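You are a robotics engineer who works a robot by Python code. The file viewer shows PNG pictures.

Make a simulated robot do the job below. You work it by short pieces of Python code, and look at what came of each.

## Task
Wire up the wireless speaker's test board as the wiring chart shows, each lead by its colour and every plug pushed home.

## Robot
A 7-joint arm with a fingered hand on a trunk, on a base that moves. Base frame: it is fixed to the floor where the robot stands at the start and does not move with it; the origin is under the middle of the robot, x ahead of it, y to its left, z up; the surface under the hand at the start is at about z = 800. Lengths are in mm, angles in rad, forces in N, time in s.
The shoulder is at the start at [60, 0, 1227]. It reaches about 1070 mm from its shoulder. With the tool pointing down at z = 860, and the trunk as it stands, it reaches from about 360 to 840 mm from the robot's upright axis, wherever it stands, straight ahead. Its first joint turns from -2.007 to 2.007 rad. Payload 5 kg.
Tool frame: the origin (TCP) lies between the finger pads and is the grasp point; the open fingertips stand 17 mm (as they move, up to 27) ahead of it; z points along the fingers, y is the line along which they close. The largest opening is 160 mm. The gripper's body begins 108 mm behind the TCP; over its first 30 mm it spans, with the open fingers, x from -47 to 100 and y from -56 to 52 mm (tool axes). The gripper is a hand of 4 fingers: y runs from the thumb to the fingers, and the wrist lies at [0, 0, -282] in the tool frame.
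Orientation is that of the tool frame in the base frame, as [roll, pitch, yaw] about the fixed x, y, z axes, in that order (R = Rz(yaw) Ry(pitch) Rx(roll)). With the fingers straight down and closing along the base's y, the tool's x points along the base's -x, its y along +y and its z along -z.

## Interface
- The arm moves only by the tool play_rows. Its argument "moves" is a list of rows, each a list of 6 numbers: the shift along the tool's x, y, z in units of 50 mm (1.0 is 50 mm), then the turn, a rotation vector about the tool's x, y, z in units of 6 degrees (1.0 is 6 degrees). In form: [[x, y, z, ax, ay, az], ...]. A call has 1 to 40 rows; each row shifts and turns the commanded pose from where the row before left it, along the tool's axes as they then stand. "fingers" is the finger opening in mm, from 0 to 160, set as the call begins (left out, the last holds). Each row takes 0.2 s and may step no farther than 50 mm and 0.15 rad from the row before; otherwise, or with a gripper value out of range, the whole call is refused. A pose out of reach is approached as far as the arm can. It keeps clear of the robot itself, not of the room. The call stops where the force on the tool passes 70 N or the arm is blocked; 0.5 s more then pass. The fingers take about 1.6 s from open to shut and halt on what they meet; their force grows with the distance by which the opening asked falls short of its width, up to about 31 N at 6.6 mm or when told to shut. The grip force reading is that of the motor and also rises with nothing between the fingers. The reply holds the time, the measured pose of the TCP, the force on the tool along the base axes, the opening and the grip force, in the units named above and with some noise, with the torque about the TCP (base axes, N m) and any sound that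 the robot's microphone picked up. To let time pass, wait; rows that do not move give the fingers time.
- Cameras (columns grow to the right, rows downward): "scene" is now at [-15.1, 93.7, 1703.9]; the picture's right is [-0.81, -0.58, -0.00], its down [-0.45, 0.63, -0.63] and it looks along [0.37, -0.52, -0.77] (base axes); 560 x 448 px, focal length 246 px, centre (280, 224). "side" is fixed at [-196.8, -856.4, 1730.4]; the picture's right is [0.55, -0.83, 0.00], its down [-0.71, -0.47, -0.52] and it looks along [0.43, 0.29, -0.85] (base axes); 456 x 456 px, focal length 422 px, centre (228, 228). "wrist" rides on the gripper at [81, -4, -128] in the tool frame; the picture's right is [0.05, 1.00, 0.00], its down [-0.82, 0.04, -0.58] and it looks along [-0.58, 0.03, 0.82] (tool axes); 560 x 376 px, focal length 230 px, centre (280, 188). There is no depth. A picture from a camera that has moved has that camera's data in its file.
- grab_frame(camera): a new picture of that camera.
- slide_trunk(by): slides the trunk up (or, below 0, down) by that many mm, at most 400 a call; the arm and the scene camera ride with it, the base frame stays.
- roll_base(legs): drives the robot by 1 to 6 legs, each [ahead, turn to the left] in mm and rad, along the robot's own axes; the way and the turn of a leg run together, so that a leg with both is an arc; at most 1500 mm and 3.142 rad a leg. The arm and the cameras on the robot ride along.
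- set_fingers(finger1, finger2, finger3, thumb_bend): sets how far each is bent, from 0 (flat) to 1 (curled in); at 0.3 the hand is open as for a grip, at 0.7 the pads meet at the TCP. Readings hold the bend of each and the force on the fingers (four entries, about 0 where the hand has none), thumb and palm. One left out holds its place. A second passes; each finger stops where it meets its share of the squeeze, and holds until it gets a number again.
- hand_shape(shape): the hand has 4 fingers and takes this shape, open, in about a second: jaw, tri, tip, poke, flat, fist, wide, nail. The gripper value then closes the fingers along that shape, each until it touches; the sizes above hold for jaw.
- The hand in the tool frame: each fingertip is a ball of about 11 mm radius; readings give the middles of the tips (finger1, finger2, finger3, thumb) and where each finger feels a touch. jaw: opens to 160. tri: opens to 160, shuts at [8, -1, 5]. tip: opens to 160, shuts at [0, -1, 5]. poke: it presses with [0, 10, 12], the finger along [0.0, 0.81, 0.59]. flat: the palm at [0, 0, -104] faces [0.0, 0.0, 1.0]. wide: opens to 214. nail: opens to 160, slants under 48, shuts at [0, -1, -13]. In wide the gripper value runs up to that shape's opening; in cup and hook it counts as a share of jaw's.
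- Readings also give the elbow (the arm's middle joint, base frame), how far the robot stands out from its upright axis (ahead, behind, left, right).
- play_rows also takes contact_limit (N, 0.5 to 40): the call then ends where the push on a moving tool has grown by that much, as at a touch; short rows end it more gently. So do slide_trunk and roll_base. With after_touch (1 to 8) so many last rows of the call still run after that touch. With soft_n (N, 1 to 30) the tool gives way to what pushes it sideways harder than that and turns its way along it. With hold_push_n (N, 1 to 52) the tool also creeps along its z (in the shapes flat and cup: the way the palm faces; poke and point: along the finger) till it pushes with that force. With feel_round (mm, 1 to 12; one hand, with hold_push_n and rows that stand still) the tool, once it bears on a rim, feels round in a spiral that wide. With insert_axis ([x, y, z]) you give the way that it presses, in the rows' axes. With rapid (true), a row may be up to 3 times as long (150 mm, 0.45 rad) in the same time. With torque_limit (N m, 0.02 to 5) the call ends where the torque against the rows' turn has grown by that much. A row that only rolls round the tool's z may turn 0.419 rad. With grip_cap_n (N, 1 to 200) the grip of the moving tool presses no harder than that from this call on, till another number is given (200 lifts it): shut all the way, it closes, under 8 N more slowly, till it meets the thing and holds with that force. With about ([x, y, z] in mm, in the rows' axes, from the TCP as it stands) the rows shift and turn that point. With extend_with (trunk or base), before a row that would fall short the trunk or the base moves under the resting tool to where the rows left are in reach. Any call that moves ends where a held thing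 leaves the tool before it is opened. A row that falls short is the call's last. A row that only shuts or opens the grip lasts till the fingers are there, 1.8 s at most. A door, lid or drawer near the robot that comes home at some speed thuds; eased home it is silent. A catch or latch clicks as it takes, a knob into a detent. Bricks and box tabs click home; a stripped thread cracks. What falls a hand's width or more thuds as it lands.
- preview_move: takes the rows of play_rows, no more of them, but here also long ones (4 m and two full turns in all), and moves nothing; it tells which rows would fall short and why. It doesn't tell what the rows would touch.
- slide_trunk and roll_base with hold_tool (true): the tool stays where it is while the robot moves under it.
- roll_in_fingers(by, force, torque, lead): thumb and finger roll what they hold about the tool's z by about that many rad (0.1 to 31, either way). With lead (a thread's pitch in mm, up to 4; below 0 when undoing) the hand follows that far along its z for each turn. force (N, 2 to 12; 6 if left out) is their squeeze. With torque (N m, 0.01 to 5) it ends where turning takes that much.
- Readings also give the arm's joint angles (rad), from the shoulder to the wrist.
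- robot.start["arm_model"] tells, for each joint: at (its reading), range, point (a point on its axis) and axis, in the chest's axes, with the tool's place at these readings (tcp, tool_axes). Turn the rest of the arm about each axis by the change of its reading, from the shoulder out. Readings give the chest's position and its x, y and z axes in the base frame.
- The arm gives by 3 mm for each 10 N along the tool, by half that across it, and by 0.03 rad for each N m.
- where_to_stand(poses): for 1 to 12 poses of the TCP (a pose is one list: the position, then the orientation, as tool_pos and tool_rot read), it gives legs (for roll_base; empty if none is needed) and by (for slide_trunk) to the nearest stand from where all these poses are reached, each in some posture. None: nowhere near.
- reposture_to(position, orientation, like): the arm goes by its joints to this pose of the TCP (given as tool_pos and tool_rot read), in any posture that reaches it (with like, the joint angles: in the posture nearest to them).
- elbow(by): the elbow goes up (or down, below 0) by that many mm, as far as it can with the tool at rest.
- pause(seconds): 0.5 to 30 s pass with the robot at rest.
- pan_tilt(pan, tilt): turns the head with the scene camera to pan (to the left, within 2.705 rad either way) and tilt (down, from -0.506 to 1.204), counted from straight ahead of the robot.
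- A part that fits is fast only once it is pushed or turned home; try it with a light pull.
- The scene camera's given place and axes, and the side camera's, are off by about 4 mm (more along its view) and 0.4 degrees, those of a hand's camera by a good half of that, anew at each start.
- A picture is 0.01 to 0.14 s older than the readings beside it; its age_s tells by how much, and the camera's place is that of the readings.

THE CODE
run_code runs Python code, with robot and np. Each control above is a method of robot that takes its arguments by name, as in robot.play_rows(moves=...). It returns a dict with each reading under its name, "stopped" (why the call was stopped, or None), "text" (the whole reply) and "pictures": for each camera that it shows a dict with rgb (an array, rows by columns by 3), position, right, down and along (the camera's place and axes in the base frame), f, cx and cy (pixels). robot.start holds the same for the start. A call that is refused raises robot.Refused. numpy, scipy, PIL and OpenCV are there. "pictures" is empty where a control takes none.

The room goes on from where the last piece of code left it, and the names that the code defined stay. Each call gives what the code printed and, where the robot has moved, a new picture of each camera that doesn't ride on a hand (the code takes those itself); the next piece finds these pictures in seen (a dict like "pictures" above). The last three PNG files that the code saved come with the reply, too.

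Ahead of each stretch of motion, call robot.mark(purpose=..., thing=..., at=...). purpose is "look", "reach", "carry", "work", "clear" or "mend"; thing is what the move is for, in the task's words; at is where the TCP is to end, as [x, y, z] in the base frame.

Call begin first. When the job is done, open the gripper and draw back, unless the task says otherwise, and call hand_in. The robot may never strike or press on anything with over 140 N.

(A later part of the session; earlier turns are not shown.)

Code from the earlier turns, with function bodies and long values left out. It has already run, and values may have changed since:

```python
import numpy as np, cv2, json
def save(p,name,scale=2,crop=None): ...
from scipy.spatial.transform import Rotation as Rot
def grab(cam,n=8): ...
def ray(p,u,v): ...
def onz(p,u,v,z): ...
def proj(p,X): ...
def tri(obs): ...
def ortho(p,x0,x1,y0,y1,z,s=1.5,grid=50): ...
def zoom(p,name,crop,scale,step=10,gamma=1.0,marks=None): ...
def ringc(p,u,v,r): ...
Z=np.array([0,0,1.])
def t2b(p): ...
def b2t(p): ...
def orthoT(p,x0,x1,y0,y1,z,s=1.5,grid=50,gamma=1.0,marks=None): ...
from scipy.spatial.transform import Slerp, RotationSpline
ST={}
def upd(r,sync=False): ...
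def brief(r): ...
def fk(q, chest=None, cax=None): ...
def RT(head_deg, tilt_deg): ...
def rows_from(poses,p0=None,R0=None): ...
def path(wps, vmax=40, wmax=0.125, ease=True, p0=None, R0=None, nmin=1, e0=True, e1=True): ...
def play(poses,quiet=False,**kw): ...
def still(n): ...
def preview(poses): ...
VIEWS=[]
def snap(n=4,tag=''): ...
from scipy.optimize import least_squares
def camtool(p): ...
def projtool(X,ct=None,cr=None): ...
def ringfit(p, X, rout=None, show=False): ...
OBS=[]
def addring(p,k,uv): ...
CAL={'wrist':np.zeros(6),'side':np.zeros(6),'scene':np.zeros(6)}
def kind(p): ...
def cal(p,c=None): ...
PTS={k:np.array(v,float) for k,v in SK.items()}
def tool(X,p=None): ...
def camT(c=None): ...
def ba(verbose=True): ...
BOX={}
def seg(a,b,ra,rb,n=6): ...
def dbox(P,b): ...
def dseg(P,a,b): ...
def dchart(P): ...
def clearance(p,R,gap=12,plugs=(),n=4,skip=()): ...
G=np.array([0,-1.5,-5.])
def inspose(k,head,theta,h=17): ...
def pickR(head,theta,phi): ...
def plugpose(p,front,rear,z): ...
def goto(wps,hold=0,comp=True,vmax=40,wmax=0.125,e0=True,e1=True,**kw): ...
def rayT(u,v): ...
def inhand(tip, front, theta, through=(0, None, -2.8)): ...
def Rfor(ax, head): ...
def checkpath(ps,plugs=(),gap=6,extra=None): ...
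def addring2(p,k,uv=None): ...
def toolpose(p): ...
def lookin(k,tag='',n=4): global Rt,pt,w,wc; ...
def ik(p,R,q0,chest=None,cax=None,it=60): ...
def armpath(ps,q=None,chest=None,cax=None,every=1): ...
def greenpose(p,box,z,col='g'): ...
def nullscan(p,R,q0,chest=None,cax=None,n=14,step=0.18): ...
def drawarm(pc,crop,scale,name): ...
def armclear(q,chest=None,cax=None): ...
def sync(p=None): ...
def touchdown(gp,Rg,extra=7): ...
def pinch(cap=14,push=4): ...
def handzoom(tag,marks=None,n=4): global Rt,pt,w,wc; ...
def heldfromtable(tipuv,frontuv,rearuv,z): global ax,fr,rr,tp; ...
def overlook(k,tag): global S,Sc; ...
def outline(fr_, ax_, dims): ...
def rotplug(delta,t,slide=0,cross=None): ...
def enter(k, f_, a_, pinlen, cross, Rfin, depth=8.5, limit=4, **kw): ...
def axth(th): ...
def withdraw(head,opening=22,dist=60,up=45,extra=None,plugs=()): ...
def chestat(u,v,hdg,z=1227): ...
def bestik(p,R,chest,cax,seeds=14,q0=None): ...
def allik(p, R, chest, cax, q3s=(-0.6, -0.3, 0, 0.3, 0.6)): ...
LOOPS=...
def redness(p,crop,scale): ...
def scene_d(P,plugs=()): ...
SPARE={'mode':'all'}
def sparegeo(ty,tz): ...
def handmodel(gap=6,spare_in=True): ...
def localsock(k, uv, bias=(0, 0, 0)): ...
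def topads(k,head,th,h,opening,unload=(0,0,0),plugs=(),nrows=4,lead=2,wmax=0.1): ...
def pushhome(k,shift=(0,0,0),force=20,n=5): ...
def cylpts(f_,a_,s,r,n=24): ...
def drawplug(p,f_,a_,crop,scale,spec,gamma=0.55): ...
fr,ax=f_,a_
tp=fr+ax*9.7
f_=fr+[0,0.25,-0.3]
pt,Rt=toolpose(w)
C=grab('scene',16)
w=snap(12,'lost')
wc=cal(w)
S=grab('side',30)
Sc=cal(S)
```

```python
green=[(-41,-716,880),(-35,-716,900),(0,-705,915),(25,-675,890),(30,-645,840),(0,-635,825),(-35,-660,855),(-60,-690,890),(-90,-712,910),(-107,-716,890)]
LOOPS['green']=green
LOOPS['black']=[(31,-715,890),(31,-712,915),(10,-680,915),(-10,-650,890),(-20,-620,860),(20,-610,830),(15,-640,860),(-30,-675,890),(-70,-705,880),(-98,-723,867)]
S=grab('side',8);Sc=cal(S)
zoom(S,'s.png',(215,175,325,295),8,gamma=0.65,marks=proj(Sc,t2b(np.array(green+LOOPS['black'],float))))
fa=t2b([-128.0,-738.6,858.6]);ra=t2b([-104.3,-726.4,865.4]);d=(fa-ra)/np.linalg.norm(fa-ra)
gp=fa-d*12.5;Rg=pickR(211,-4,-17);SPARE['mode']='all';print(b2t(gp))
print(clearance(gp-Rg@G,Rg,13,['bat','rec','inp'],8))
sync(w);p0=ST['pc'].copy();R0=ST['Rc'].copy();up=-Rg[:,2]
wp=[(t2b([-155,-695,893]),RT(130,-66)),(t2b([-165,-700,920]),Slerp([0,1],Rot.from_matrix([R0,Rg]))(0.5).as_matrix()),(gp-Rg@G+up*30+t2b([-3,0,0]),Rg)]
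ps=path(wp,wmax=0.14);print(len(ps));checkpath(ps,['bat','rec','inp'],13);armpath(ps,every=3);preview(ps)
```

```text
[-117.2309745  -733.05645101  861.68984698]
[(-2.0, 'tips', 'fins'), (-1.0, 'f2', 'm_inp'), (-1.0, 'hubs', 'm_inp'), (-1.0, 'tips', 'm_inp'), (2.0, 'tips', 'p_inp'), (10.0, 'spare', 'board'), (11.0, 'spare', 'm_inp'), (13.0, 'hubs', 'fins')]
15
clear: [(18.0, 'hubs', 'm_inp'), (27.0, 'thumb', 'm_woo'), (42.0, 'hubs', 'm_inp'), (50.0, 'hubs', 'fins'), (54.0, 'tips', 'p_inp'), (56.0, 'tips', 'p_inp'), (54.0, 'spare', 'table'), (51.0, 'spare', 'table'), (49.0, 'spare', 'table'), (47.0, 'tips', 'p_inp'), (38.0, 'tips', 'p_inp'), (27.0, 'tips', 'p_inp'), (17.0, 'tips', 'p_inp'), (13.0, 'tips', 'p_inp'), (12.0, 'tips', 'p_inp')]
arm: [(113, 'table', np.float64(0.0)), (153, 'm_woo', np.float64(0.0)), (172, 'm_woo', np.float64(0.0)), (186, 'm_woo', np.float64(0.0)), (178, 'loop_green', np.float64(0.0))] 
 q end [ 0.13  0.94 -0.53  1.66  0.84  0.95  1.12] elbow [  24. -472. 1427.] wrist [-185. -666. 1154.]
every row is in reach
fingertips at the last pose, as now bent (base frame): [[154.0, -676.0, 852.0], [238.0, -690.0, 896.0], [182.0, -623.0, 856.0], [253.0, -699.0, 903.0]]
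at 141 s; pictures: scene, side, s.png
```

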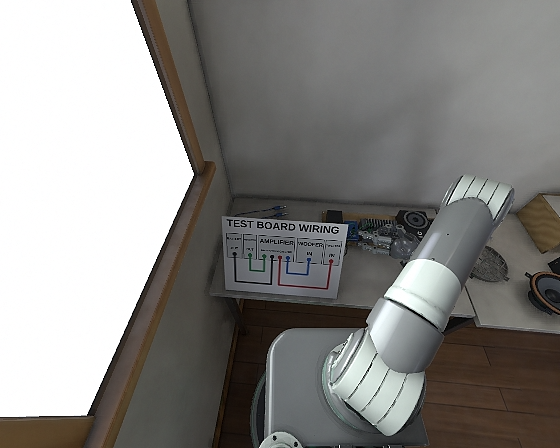

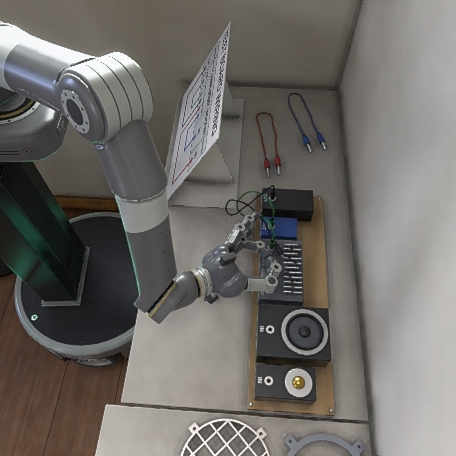

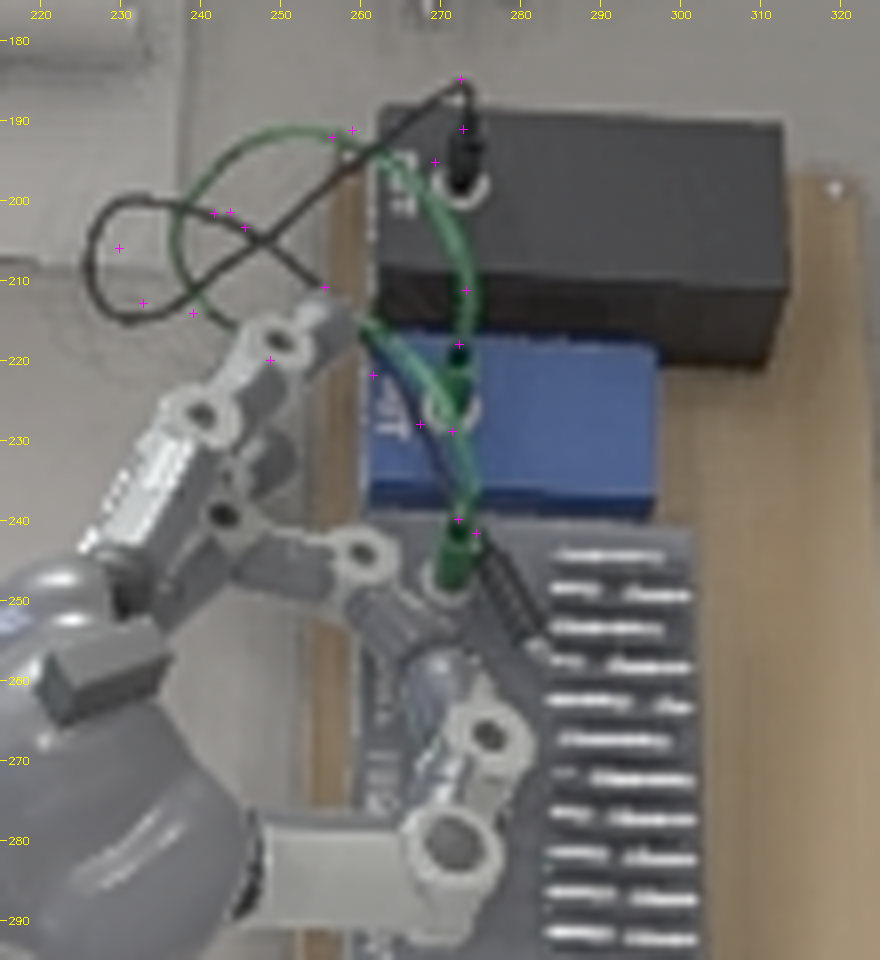

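```python
robot.mark(purpose='mend',thing='fallen black plug on the amplifier',at=[float(v) for v in gp-Rg@G])
r=play(ps+[ps[-1]],fingers=14)
handzoom('black2_re',n=10,marks=proj(cal(robot.grab_frame(camera='wrist')['pictures']['wrist']),np.array([fa,ra,gp,t2b(PTS['pow']),t2b(PTS['inp'])])));save(w,'w.png',2)
S=grab('side',10);Sc=cal(S);zoom(S,'s.png',(215,175,325,295),8,gamma=0.65)
```

```text
t 144.4 stop: None | tcp(T) [-125.6 -725.4  885.6] F(T) [-0.2 -0.2  0.4] M(T) [-0.03 -0.01 -0.02] gap 13.9 gf 0.1 ff [0.0, 0.0, 0.1, 0.0, 0.0, 0.0]
   cmd-meas [-0.6 -1.1 -0.5] [ 0.46 -0.17 -0.28] q [0.136, 0.935, -0.527, 1.674, 0.853, 0.93, 1.11] elbow(T) [  24. -470. 1431.] chest [86.2, -44.0, 1226.7]
   tips [[30.0, 125.6, -15.4], [1.1, 18.1, -12.0], [-29.9, 122.1, -12.5], [-0.1, -19.1, -14.2]]
   >> joints allow a turn about the tool's z of: [2.094, -5.411]
at 144 s; pictures: scene, side, a.png, w.png, s.png
```

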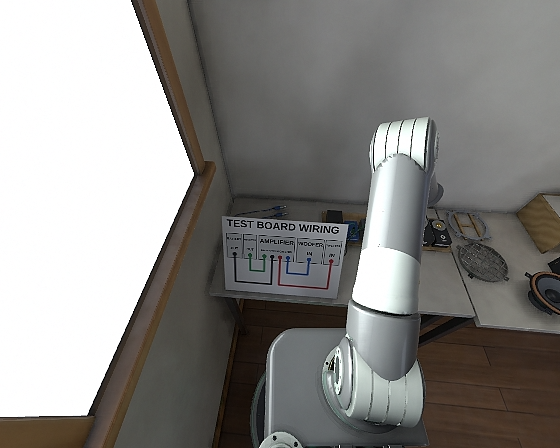

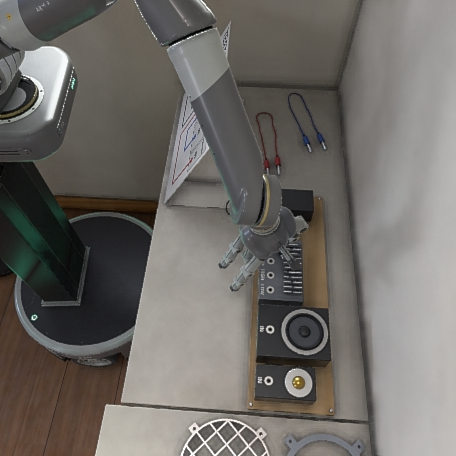

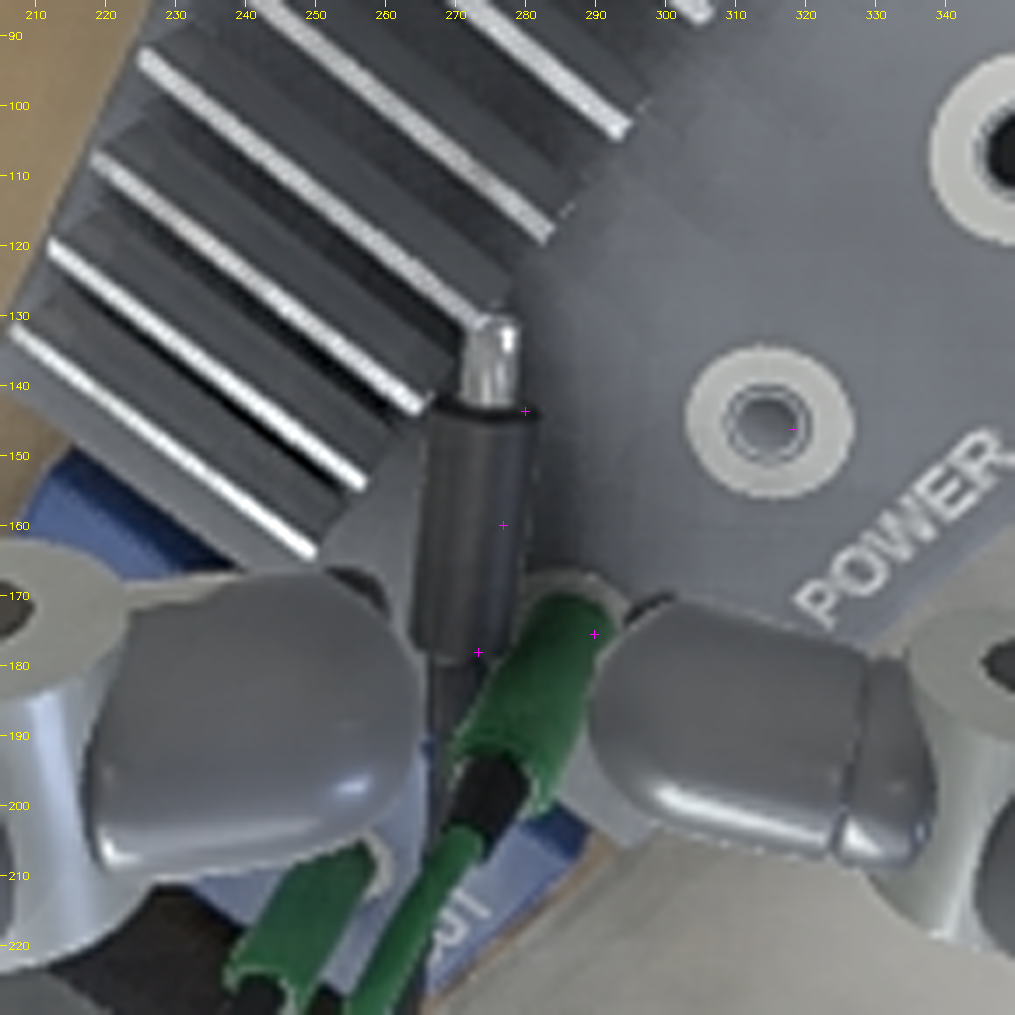

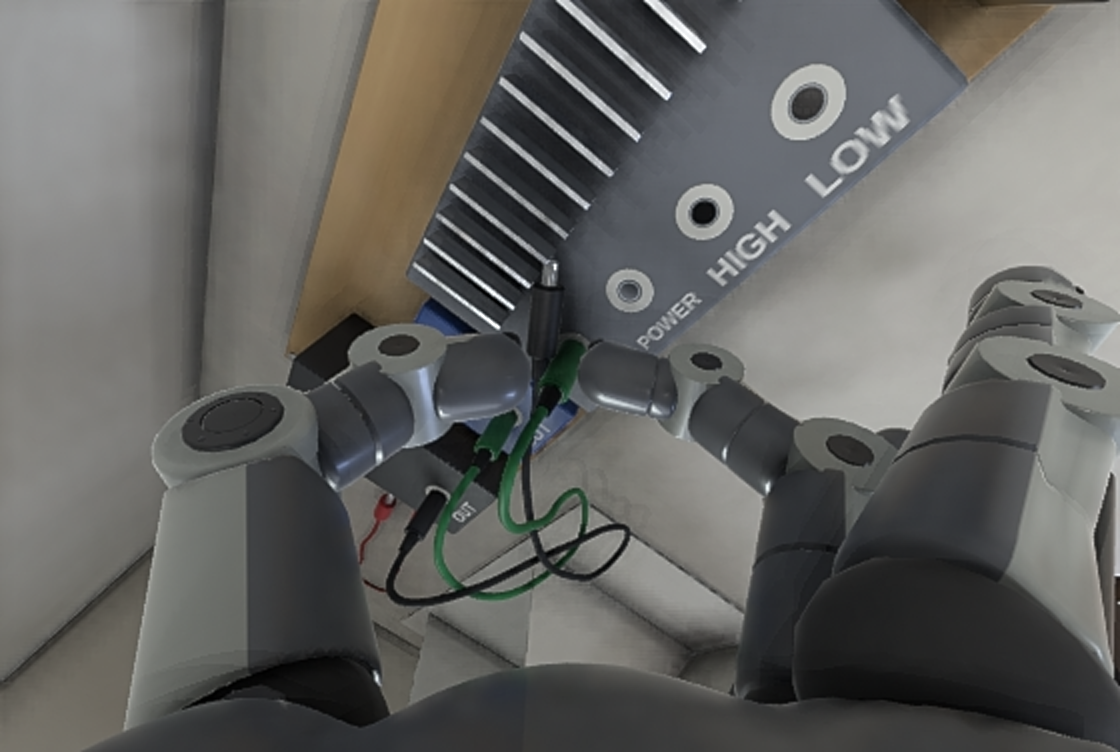

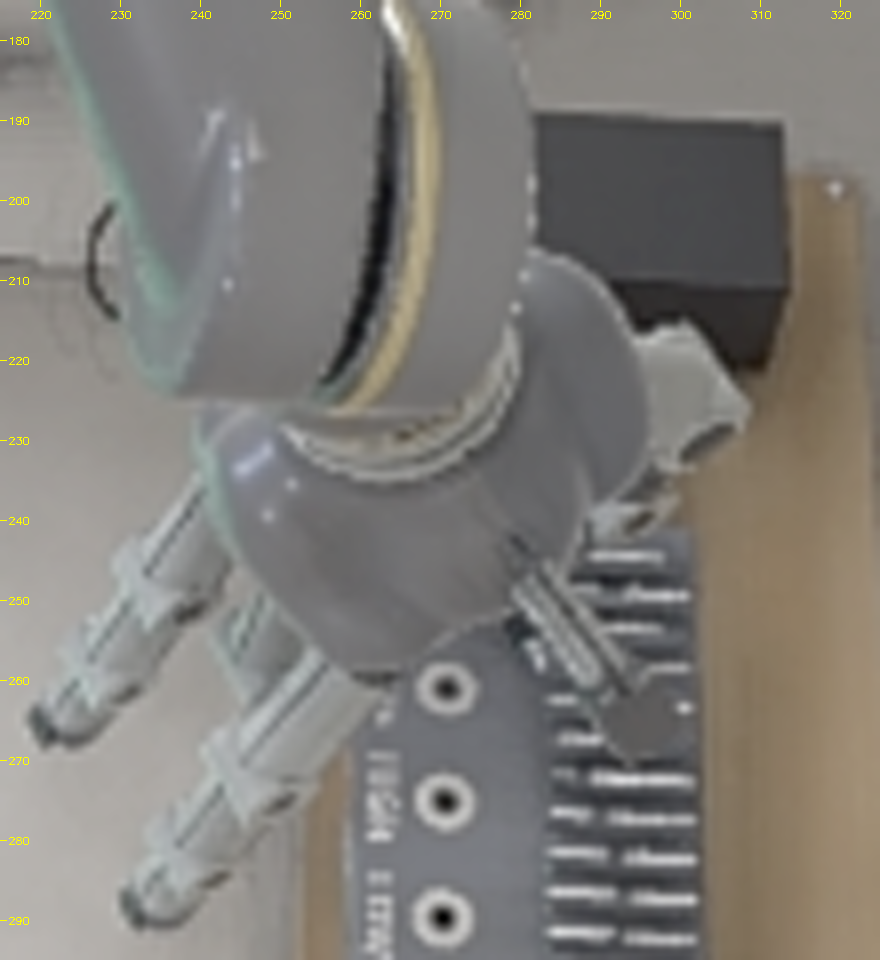

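```python
print(proj(wc,t2b(np.array([PTS[k] for k in ('inp','pow','high','low')]))).round(1))
print(CAL)
zoom(w,'b.png',(290,20,440,170),7,gamma=0.9,marks=proj(wc,t2b(np.array([PTS[k] for k in ('inp','pow','high','low')]))))
wl=[v for v in VIEWS if v.get('tag')=='lost'][-1]
```

```text
[[289.9 175.6]
 [318.3 146.3]
 [356.3 107. ]
 [409.1  52.4]]
{'wrist': array([ 0.55062642, -0.44146501,  3.45065976, -0.03837269,  0.27666755,
        0.24775209]), 'side': array([-0.72757241, -0.28578871,  1.10235336, -0.08390382, -0.06851269,
        0.0056204 ]), 'scene': array([-0.03346773, -0.21374877,  0.86553653,  0.01009261, -0.06513833,
       -0.11917687])}
at 144 s; pictures: b.png
```

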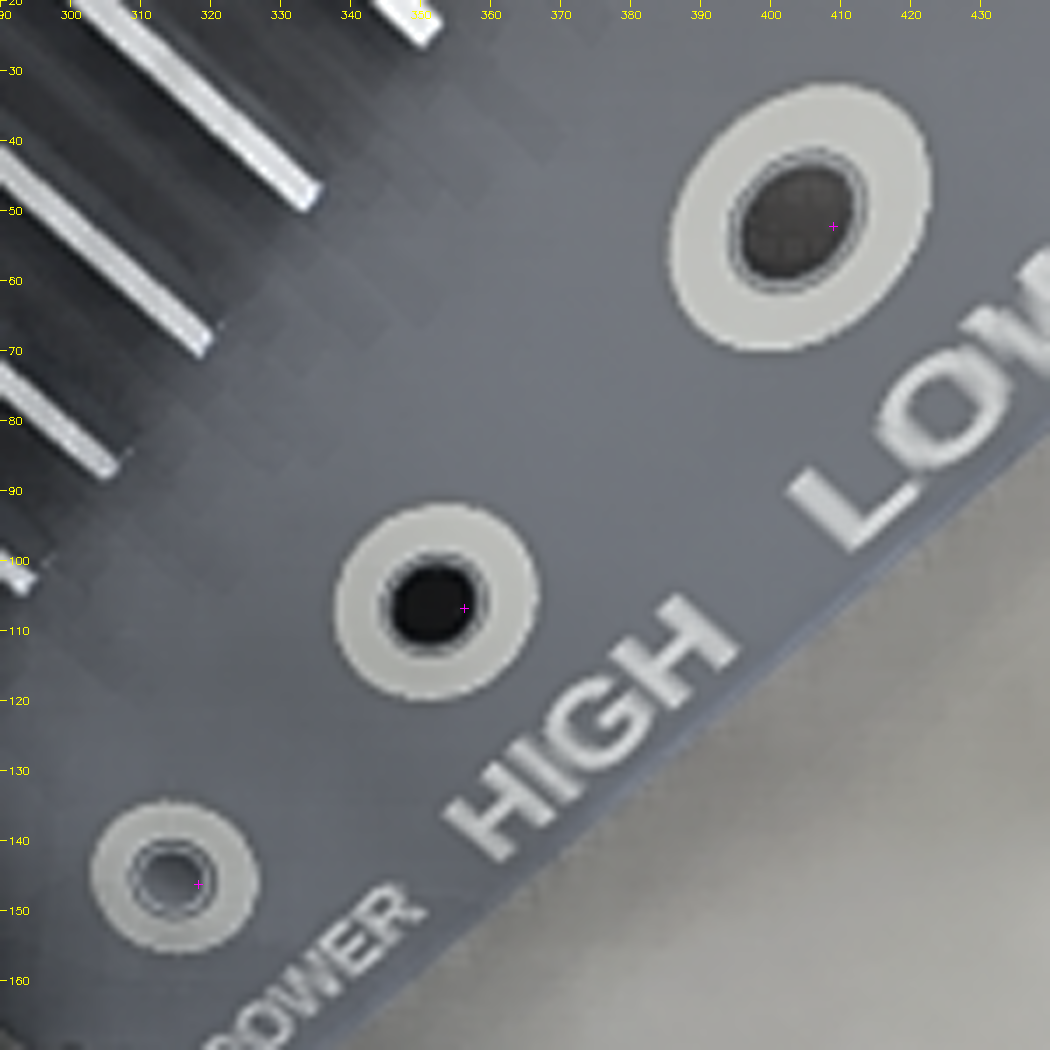

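```python
S=grab('side',20);Sc=cal(S)
for k in ('pow','high','low','woo','twe'):
    u_=ringfit(Sc,t2b(PTS[k]));old=[(round(o[2],2),round(o[3],2)) for o in OBS if o[1]==k and kind(o[0])=='side']
    print(k,'side now',u_.round(2),'old',old,'delta T',(b2t(onz(Sc,*u_,PTS[k][2]))-PTS[k]).round(1))
for k,uv in (('pow',(314.8,145.3)),('high',(352,106)),('low',(403.8,51.5))):
    u_=ringfit(wc,onz(wc,*uv,PTS[k][2]));print(k,'wrist',u_.round(2),(b2t(onz(wc,*u_,PTS[k][2]))-PTS[k]).round(1))
wm=[v for v in VIEWS if v.get('tag')=='black2_mid'][-1];wmc=cal(wm)
for k in ('pow','high'):
    u_=ringfit(wmc,t2b(PTS[k]));print(k,'wrist mid',u_.round(2),(b2t(onz(wmc,*u_,PTS[k][2]))-PTS[k]).round(1))
print(ST['r']['robot x, y, heading'],[(o[0].get('tag'),o[1]) for o in OBS])
```

```text
pow side now [270.78 261.15] old [(np.float64(270.83), np.float64(261.11))] delta T [-0.2  0.1 -0. ]
high side now [270.6  275.32] old [(np.float64(270.58), np.float64(275.22))] delta T [-0.4  0.   0. ]
low side now [270.34 289.73] old [(np.float64(270.31), np.float64(289.75))] delta T [-0. -0.  0.]
woo side now [270.12 329.51] old [(np.float64(270.12), np.float64(329.5))] delta T [ 0.  -0.1  0. ]
twe side now [268.68 380.75] old [(np.float64(268.68), np.float64(380.75))] delta T [-0. -0.  0.]
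pow wrist [314.87 145.57] [ 1.2 -2.2  0. ]
high wrist [352.07 106.43] [ 1.4 -2.1  0. ]
low wrist [403.76  52.02] [ 1.3 -2.1  0. ]
pow wrist mid [335.96  45.89] [ 0.1 -1.4  0. ]
high wrist mid [333.52   8.29] [ 2.  -1.9  0. ]
[85.8, -44.1, -0.964] [('side', 'bat'), ('side', 'rec'), ('side', 'inp'), ('side', 'pow'), ('side', 'high'), ('side', 'low'), ('side', 'woo'), ('side', 'twe'), ('start', 'bat'), ('start', 'rec'), ('start', 'inp'), ('start', 'pow'), ('start', 'woo'), ('start', 'twe'), ('preB', 'bat'), ('preB', 'inp'), ('preB', 'pow'), ('preB', 'high'), ('preB', 'low'), ('scene', 'rec'), ('scene', 'inp'), ('scene', 'woo'), ('scene', 'twe'), ('overRec', 'rec'), ('overRec', 'inp'), ('overRec', 'pow'), ('nearB', 'high'), ('preA', 'low'), ('preA', 'high'), ('overInp', 'inp'), ('overInp', 'pow'), ('overInp', 'high')]
at 144 s; pictures: none, as the robot has not moved
```

```python
OFF=np.array([1.3,-2.1,0]);PTS0={k:v.copy() for k,v in PTS.items()}
for k in PTS: PTS[k]=PTS[k]+OFF
for k in BOX: BOX[k]=list(np.array(BOX[k],float)+[1.3,1.3,-2.1,-2.1,0,0])
M=np.stack([S['right'],S['down'],S['along']],1);CAL['side']=CAL['side'].copy();CAL['side'][:3]+=M.T@t2b(OFF)
Sc=cal(S);wlc=cal(wl)
# fit the plug's axis to both wrist views
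def silres(x):
    f_=t2b(x[:3]);hd,el=np.radians(x[3:5]);d_=t2b([np.cos(hd)*np.cos(el),np.sin(hd)*np.cos(el),np.sin(el)]);r_=f_-d_*27.5
    out=list(proj(wc,f_)-[274.3,143.2])+list(proj(wc,f_+d_*9.7)-[275.3,129.7])+[proj(wc,r_)[0]-271.3]
    for uv in ((273,153.7),(306.5,163.0)):
        o,dd=ray(wlc,*uv);n=np.cross(dd,d_);n/=np.linalg.norm(n);out.append((abs((f_-o)@n)-5.5)*1.3)
    return out
so=least_squares(silres,[-128,-741,859,208,-14]);x=so.x;print(x.round(1),np.round(so.fun,2))
fa=t2b(x[:3]);hd,el=np.radians(x[3:5]);d=t2b([np.cos(hd)*np.cos(el),np.sin(hd)*np.cos(el),np.sin(el)]);print('rear',b2t(fa-d*27.5).round(1),'tip',b2t(fa+d*9.7).round(1))
for uv in [(250,164),(257,154.5),(264.8,143.8),(283.5,119),(294,103.8)]: print('fin end',b2t(onz(wc,*uv,865)).round(1),b2t(onz(wc,*uv,863)).round(1))
for uv1,uv2 in [((283.5,119),(283.6,262.3)),((294,103.8),(283.6,267.3))]:
    X,e=tri([(wc,*uv1),(Sc,*uv2)]);print(b2t(X).round(1),e)
print('green',PTS['inp'])
```

```text
[-126.2 -742.1  860.1  212.8  -12.9] [-0.07  0.08  0.06 -0.08  0.02 -0.    0.01]
rear [-103.7 -727.6  866.2] tip [-134.1 -747.2  857.9]
fin end [-101.3 -747.1  865. ] [ -99.6 -747.1  863. ]
fin end [-112.6 -747.1  865. ] [-111.1 -747.1  863. ]
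fin end [-124.2 -747.2  865. ] [-122.8 -747.2  863. ]
fin end [-147.8 -747.   865. ] [-146.8 -747.1  863. ]
fin end [-159.8 -747.4  865. ] [-159.  -747.4  863. ]
[-146.3 -747.1  861.6] [array([ 0.17, -0.27]), array([-0.  , -0.09])]
[-156.2 -747.7  855.7] [array([ 0.  , -0.36]), array([-0.06, -0.08])]
green [-106.0610149  -718.38354194  853.76822359]
at 144 s; pictures: none, as the robot has not moved
```

```python
gp=fa-d*13;Rg=pickR(213,-3,-17);up=-Rg[:,2];tgt=gp-Rg@G;sync(w);print(b2t(tgt),b2t(ST['pc']))
ps=path([(tgt+up*12+t2b([-1,-0.7,0]),Rg),(tgt+up*4,Rg)],vmax=6,ease=False)+[(tgt+up*k,Rg) for k in (2.5,1,-0.5,-2)]
robot.mark(purpose='mend',thing='fallen black plug on the amplifier',at=[float(v) for v in tgt])
r=play(ps,contact_limit=2.5)
handzoom('black2_re_down',n=8)
print('plug axis in tool frame',((np.array([fa,gp,fa-d*27.5])-pt)@Rt).round(1).tolist())
```

```text
[-115.30236124 -735.14274048  857.76645226] [-124.14269079 -727.36318746  886.14944675]
t 146.5 stop: stopped in row 8: the force on the tool changed by as much as was asked; the commanded pose now lies on the row's line, as far along as the tool got | tcp(T) [-116.7 -734.4  860.5] F(T) [-0.1 -0.6  0.9] M(T) [ 0.05  0.03 -0.01] gap 13.9 gf 0.1 ff [0.1, 0.9, 0.0, 0.0, 0.1, 0.1]
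   cmd-meas [0. 0. 0.] [-0.21  0.27 -0.08] q [0.138, 0.988, -0.501, 1.642, 0.881, 0.899, 1.098] elbow(T) [  22. -481. 1412.] chest [86.1, -44.1, 1226.7]
   tips [[30.0, 125.6, -15.4], [0.2, 17.0, -11.9], [-29.9, 122.1, -12.5], [-0.1, -19.1, -14.2]]
   >> touch: [-, [0.7, 45.4, -7.8], -, -]
   >> joints allow a turn about the tool's z of: [2.094, -5.411]
   >> stopped in row 8: the force on the tool changed by as much as was asked; the commanded pose now lies on the row's line, as far along as the tool got
plug axis in tool frame [[13.7, -2.1, -0.1], [0.9, -3.0, -2.1], [-13.4, -3.9, -4.4]]
at 147 s; pictures: scene, side, a.png
```

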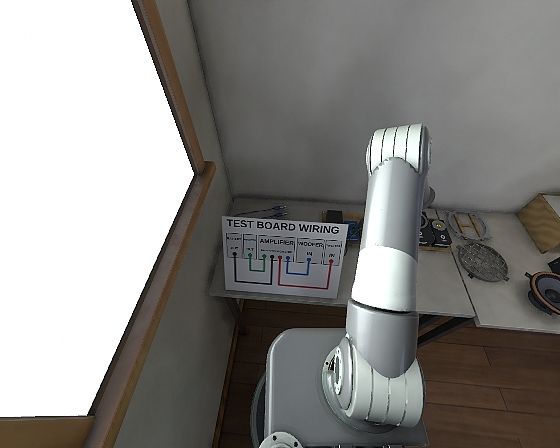

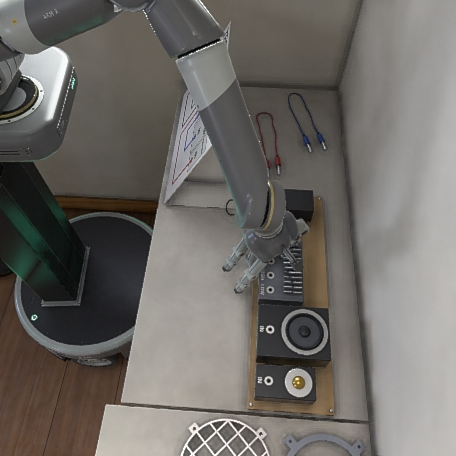

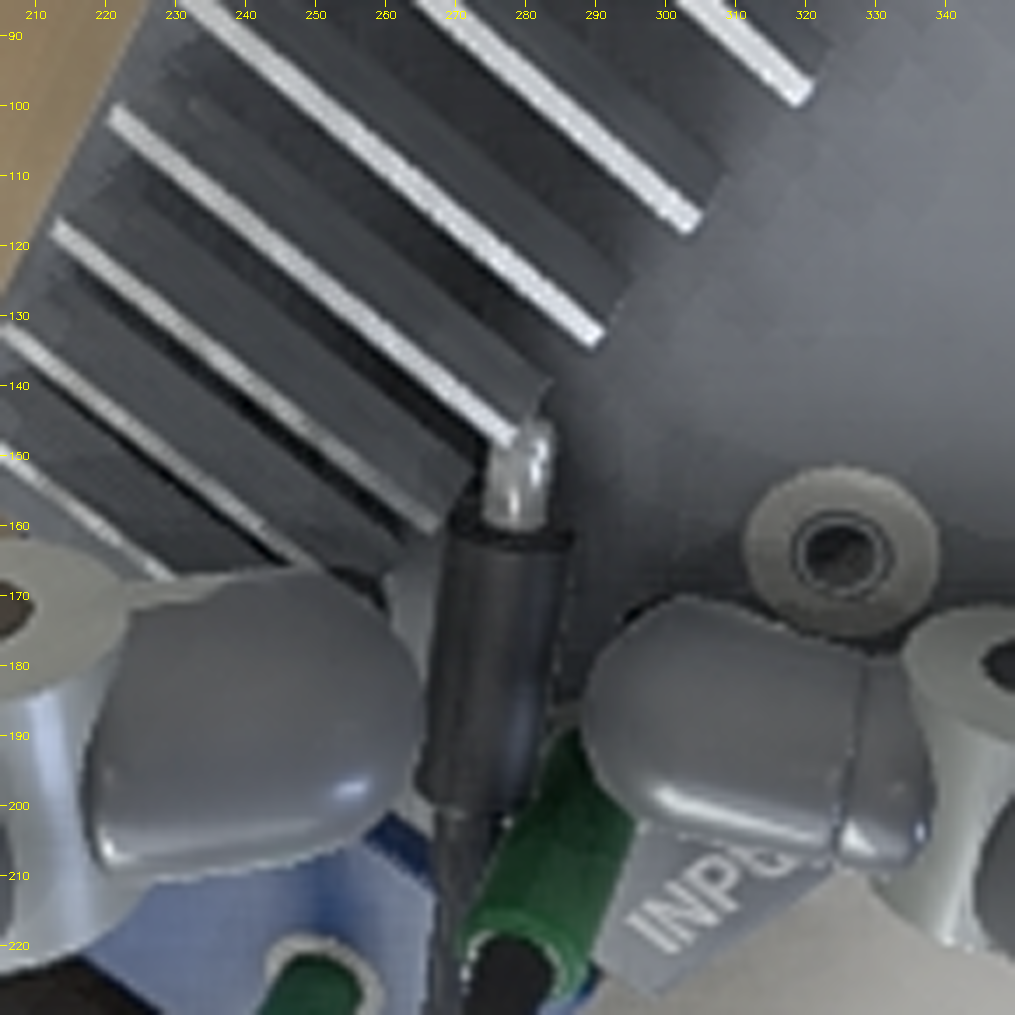

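```python
sync(w);p0=ST['pc'].copy();R0=ST['Rc'].copy();piv=p0+R0@[0.7,45.4,-7.8]
ps=[]
for dphi in (1.4,2.7,4.0):
    R1=pickR(213,-3,-17+dphi);dR=R1@pickR(213,-3,-17).T
    ps.append((piv+dR@(p0-piv)-R0[:,1]*0.3*dphi,dR@R0))
print([((gp-p)@R).round(1).tolist() for p,R in ps])
r=play(ps,contact_limit=2.5)
handzoom('black2_re_down',n=8)
print('plug axis in tool frame',((np.array([fa,gp,fa-d*27.5])-pt)@Rt).round(1).tolist())
```

```text
[[0.9, -2.7, -3.3], [0.8, -2.4, -4.4], [0.7, -2.0, -5.4]]
t 147.9 stop: stopped in row 3: the force on the tool changed by as much as was asked; the commanded pose now lies on the row's line, as far along as the tool got | tcp(T) [-115.4 -733.8  860.5] F(T) [-1.2  1.1  1.4] M(T) [-0.   -0.01  0.01] gap 13.3 gf 0.0 ff [0.1, 0.0, 0.1, 0.1, 2.1, 0.0]
   cmd-meas [0. 0. 0.] [0.65 0.46 0.18] q [0.093, 1.007, -0.541, 1.613, 0.819, 0.925, 1.178] elbow(T) [  37. -488. 1406.] chest [86.0, -44.0, 1226.7]
   tips [[30.0, 125.6, -15.4], [-0.3, 17.0, -11.2], [-29.9, 122.1, -12.5], [-0.1, -19.1, -14.2]]
   >> touch: [-, -, -, [4.0, -12.5, -1.8]]
   >> joints allow a turn about the tool's z of: [2.094, -5.411]
   >> stopped in row 3: the force on the tool changed by as much as was asked; the commanded pose now lies on the row's line, as far along as the tool got
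plug axis in tool frame [[13.3, -2.6, -2.2], [0.5, -3.3, -4.3], [-13.8, -4.1, -6.6]]
at 148 s; pictures: scene, side, a.png
```

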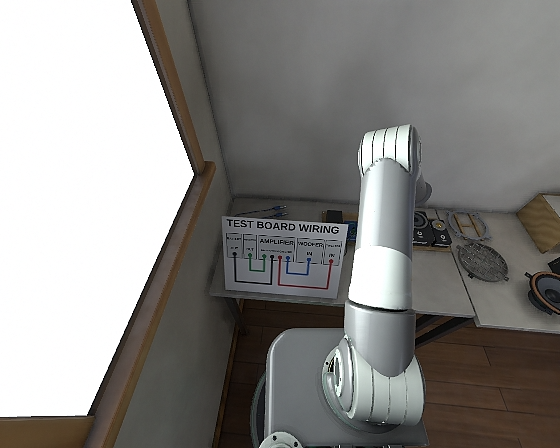

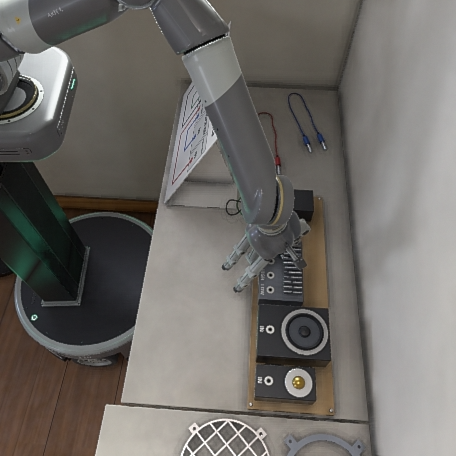

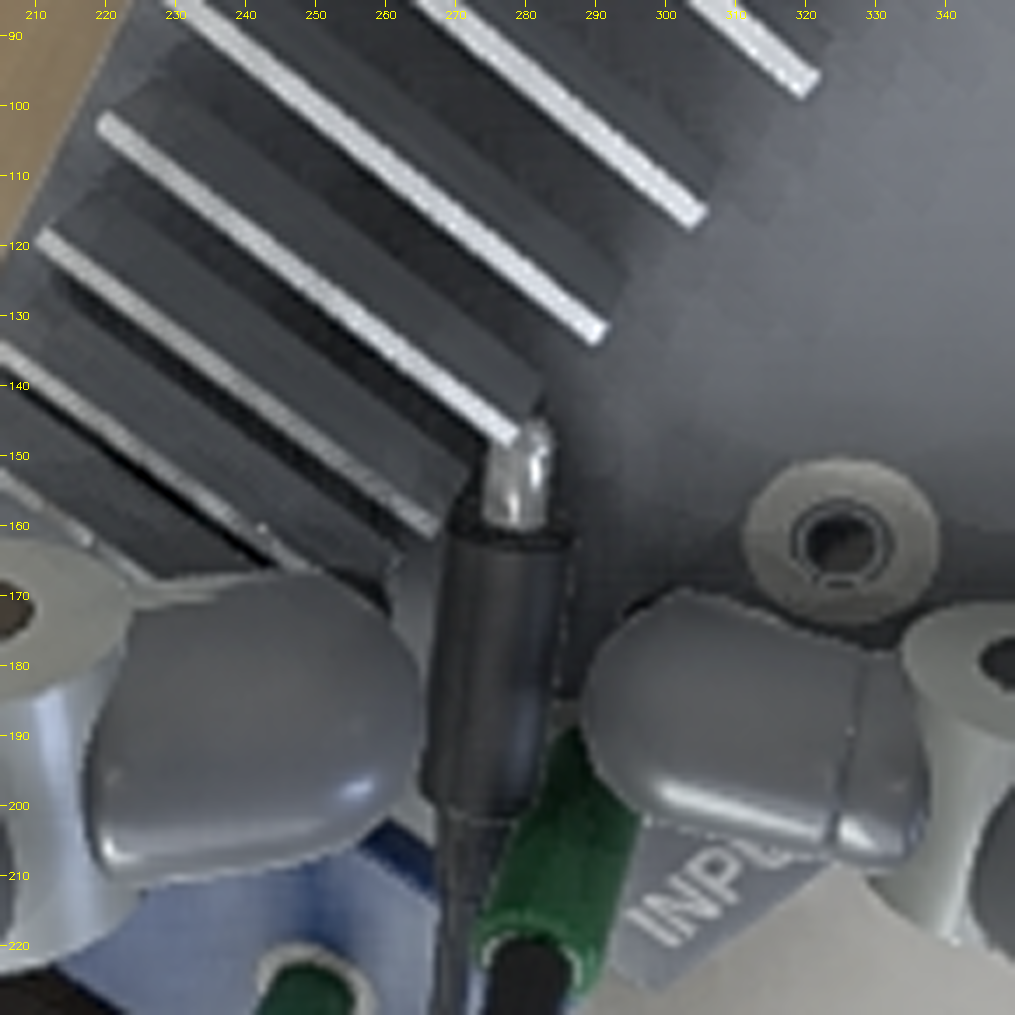

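```python
r=pinch(7.5,3)
handzoom('black2_re_pinch',n=8)
print('plug axis in tool frame',((np.array([fa,gp,fa-d*27.5])-pt)@Rt).round(1).tolist())
```

```text
t 150.1 stop: None | tcp(T) [-115.3 -733.7  857.8] F(T) [-0.   2.8  2.2] M(T) [-0.02 -0.01 -0.08] gap 4.3 gf 7.7 ff [0.0, 7.6, 0.0, 0.0, 7.7, 0.0]
   cmd-meas [0. 0. 0.] [0. 0. 0.] q [0.098, 1.005, -0.536, 1.62, 0.834, 0.913, 1.168] elbow(T) [  34. -487. 1407.] chest [85.9, -43.7, 1226.7]
   tips [[29.9, 95.5, 4.1], [0.1, 11.4, -11.0], [-29.8, 100.5, 3.1], [-0.3, -16.3, -15.4]]
   >> mean force: [-1.33, 2.84, 2.65]
   >> touch: [-, [5.4, 4.5, -3.1], -, [-1.6, -8.6, -3.2]]
   >> joints allow a turn about the tool's z of: [2.094, -5.411]
plug axis in tool frame [[14.0, -2.3, -2.9], [1.2, -3.0, -5.0], [-13.1, -3.7, -7.3]]
at 150 s; pictures: scene, side, a.png
```

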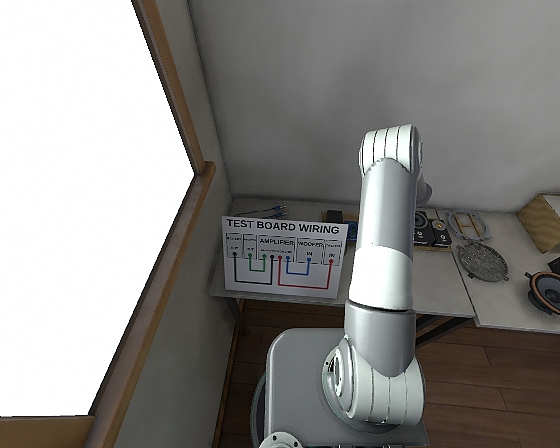

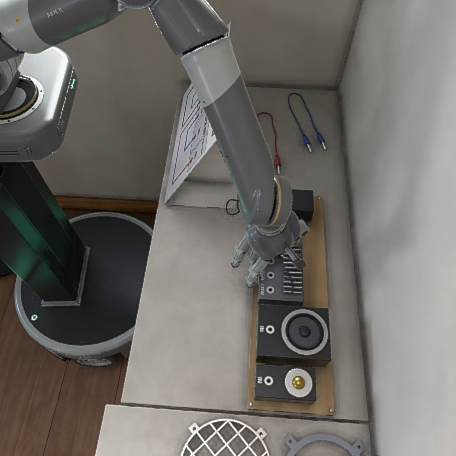

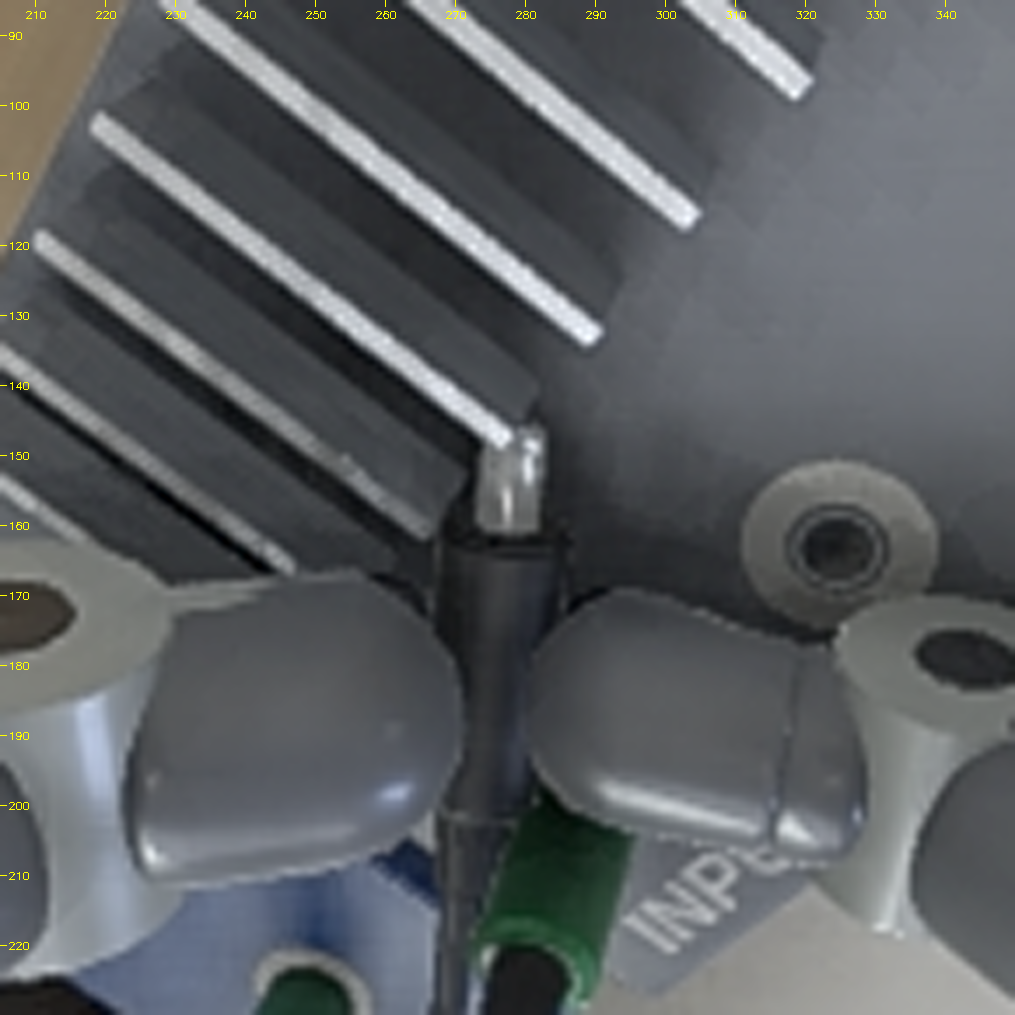

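```python
sync(w);p0=ST['pc'].copy();R0=ST['Rc'].copy()
fr=(fa-pt)@Rt;ax=d@Rt;tp=fr+ax*9.7;rr=fr-ax*27.5
ps=[(p0+t2b([-0.3,0.5,3]),R0),(p0+t2b([-0.5,0.3,8]),R0),(p0+t2b([-1,-1,16]),R0)]
ps+=path([(t2b([-122,-745,905]),pickR(210,-5,-8)),(t2b([-140,-755,955]),RT(192,-16))],p0=ps[-1][0],R0=R0,e0=False,vmax=25)
SPARE['mode']='full';checkpath(ps,['bat','rec','inp'],4);armpath(ps,every=3)
robot.mark(purpose='carry',thing='second black plug to POWER',at=[float(v) for v in t2b(PTS['pow']+[0,0,28])])
r=play(ps)
handzoom('black2_re_lift',n=10,marks=projtool(np.array([tp,fr,rr]),*camT()));save(w,'w.png',2)
S=grab('side',10);Sc=cal(S);zoom(S,'s.png',(215,175,325,295),8,gamma=0.65)
```

```text
clear: [(-1.0, 'tips', 'p_inp'), (-0.0, 'tips', 'p_inp'), (1.0, 'tips', 'p_inp'), (11.0, 'spare', 'm_inp'), (20.0, 'tips', 'p_inp'), (34.0, 'tips', 'p_inp'), (46.0, 'tips', 'p_inp'), (54.0, 'tips', 'p_inp'), (58.0, 'tips', 'p_inp')]
arm: [(130, 'loop_green', np.float64(0.0)), (153, 'wallB', np.float64(0.0)), (100, 'wallB', np.float64(0.0))] 
 q end [ 0.12  1.09 -0.71  1.2   0.39  1.59  1.62] elbow [  23. -496. 1379.] wrist [-216. -771. 1226.]
t 152.3 stop: None | tcp(T) [-141.1 -754.7  954.8] F(T) [-0.5 -1.1 -0.7] M(T) [-0.    0.01  0.05] gap 4.3 gf 7.6 ff [0.0, 5.7, 0.1, 0.1, 6.2, 0.1]
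   cmd-meas [ 1.1 -0.3  0.2] [-0.04 -0.26 -0.04] q [0.117, 1.091, -0.716, 1.201, 0.393, 1.588, 1.623] elbow(T) [  22. -495. 1380.] chest [86.1, -44.1, 1226.7]
   tips [[29.8, 95.2, 4.9], [-0.2, 10.8, -12.2], [-30.5, 97.5, 3.3], [0.1, -16.3, -13.7]]
   >> touch: [-, [2.8, 4.4, -2.9], -, [1.6, -7.2, -4.1]]
   >> joints allow a turn about the tool's z of: [2.269, -5.411]
at 152 s; pictures: scene, side, a.png, w.png, s.png
```

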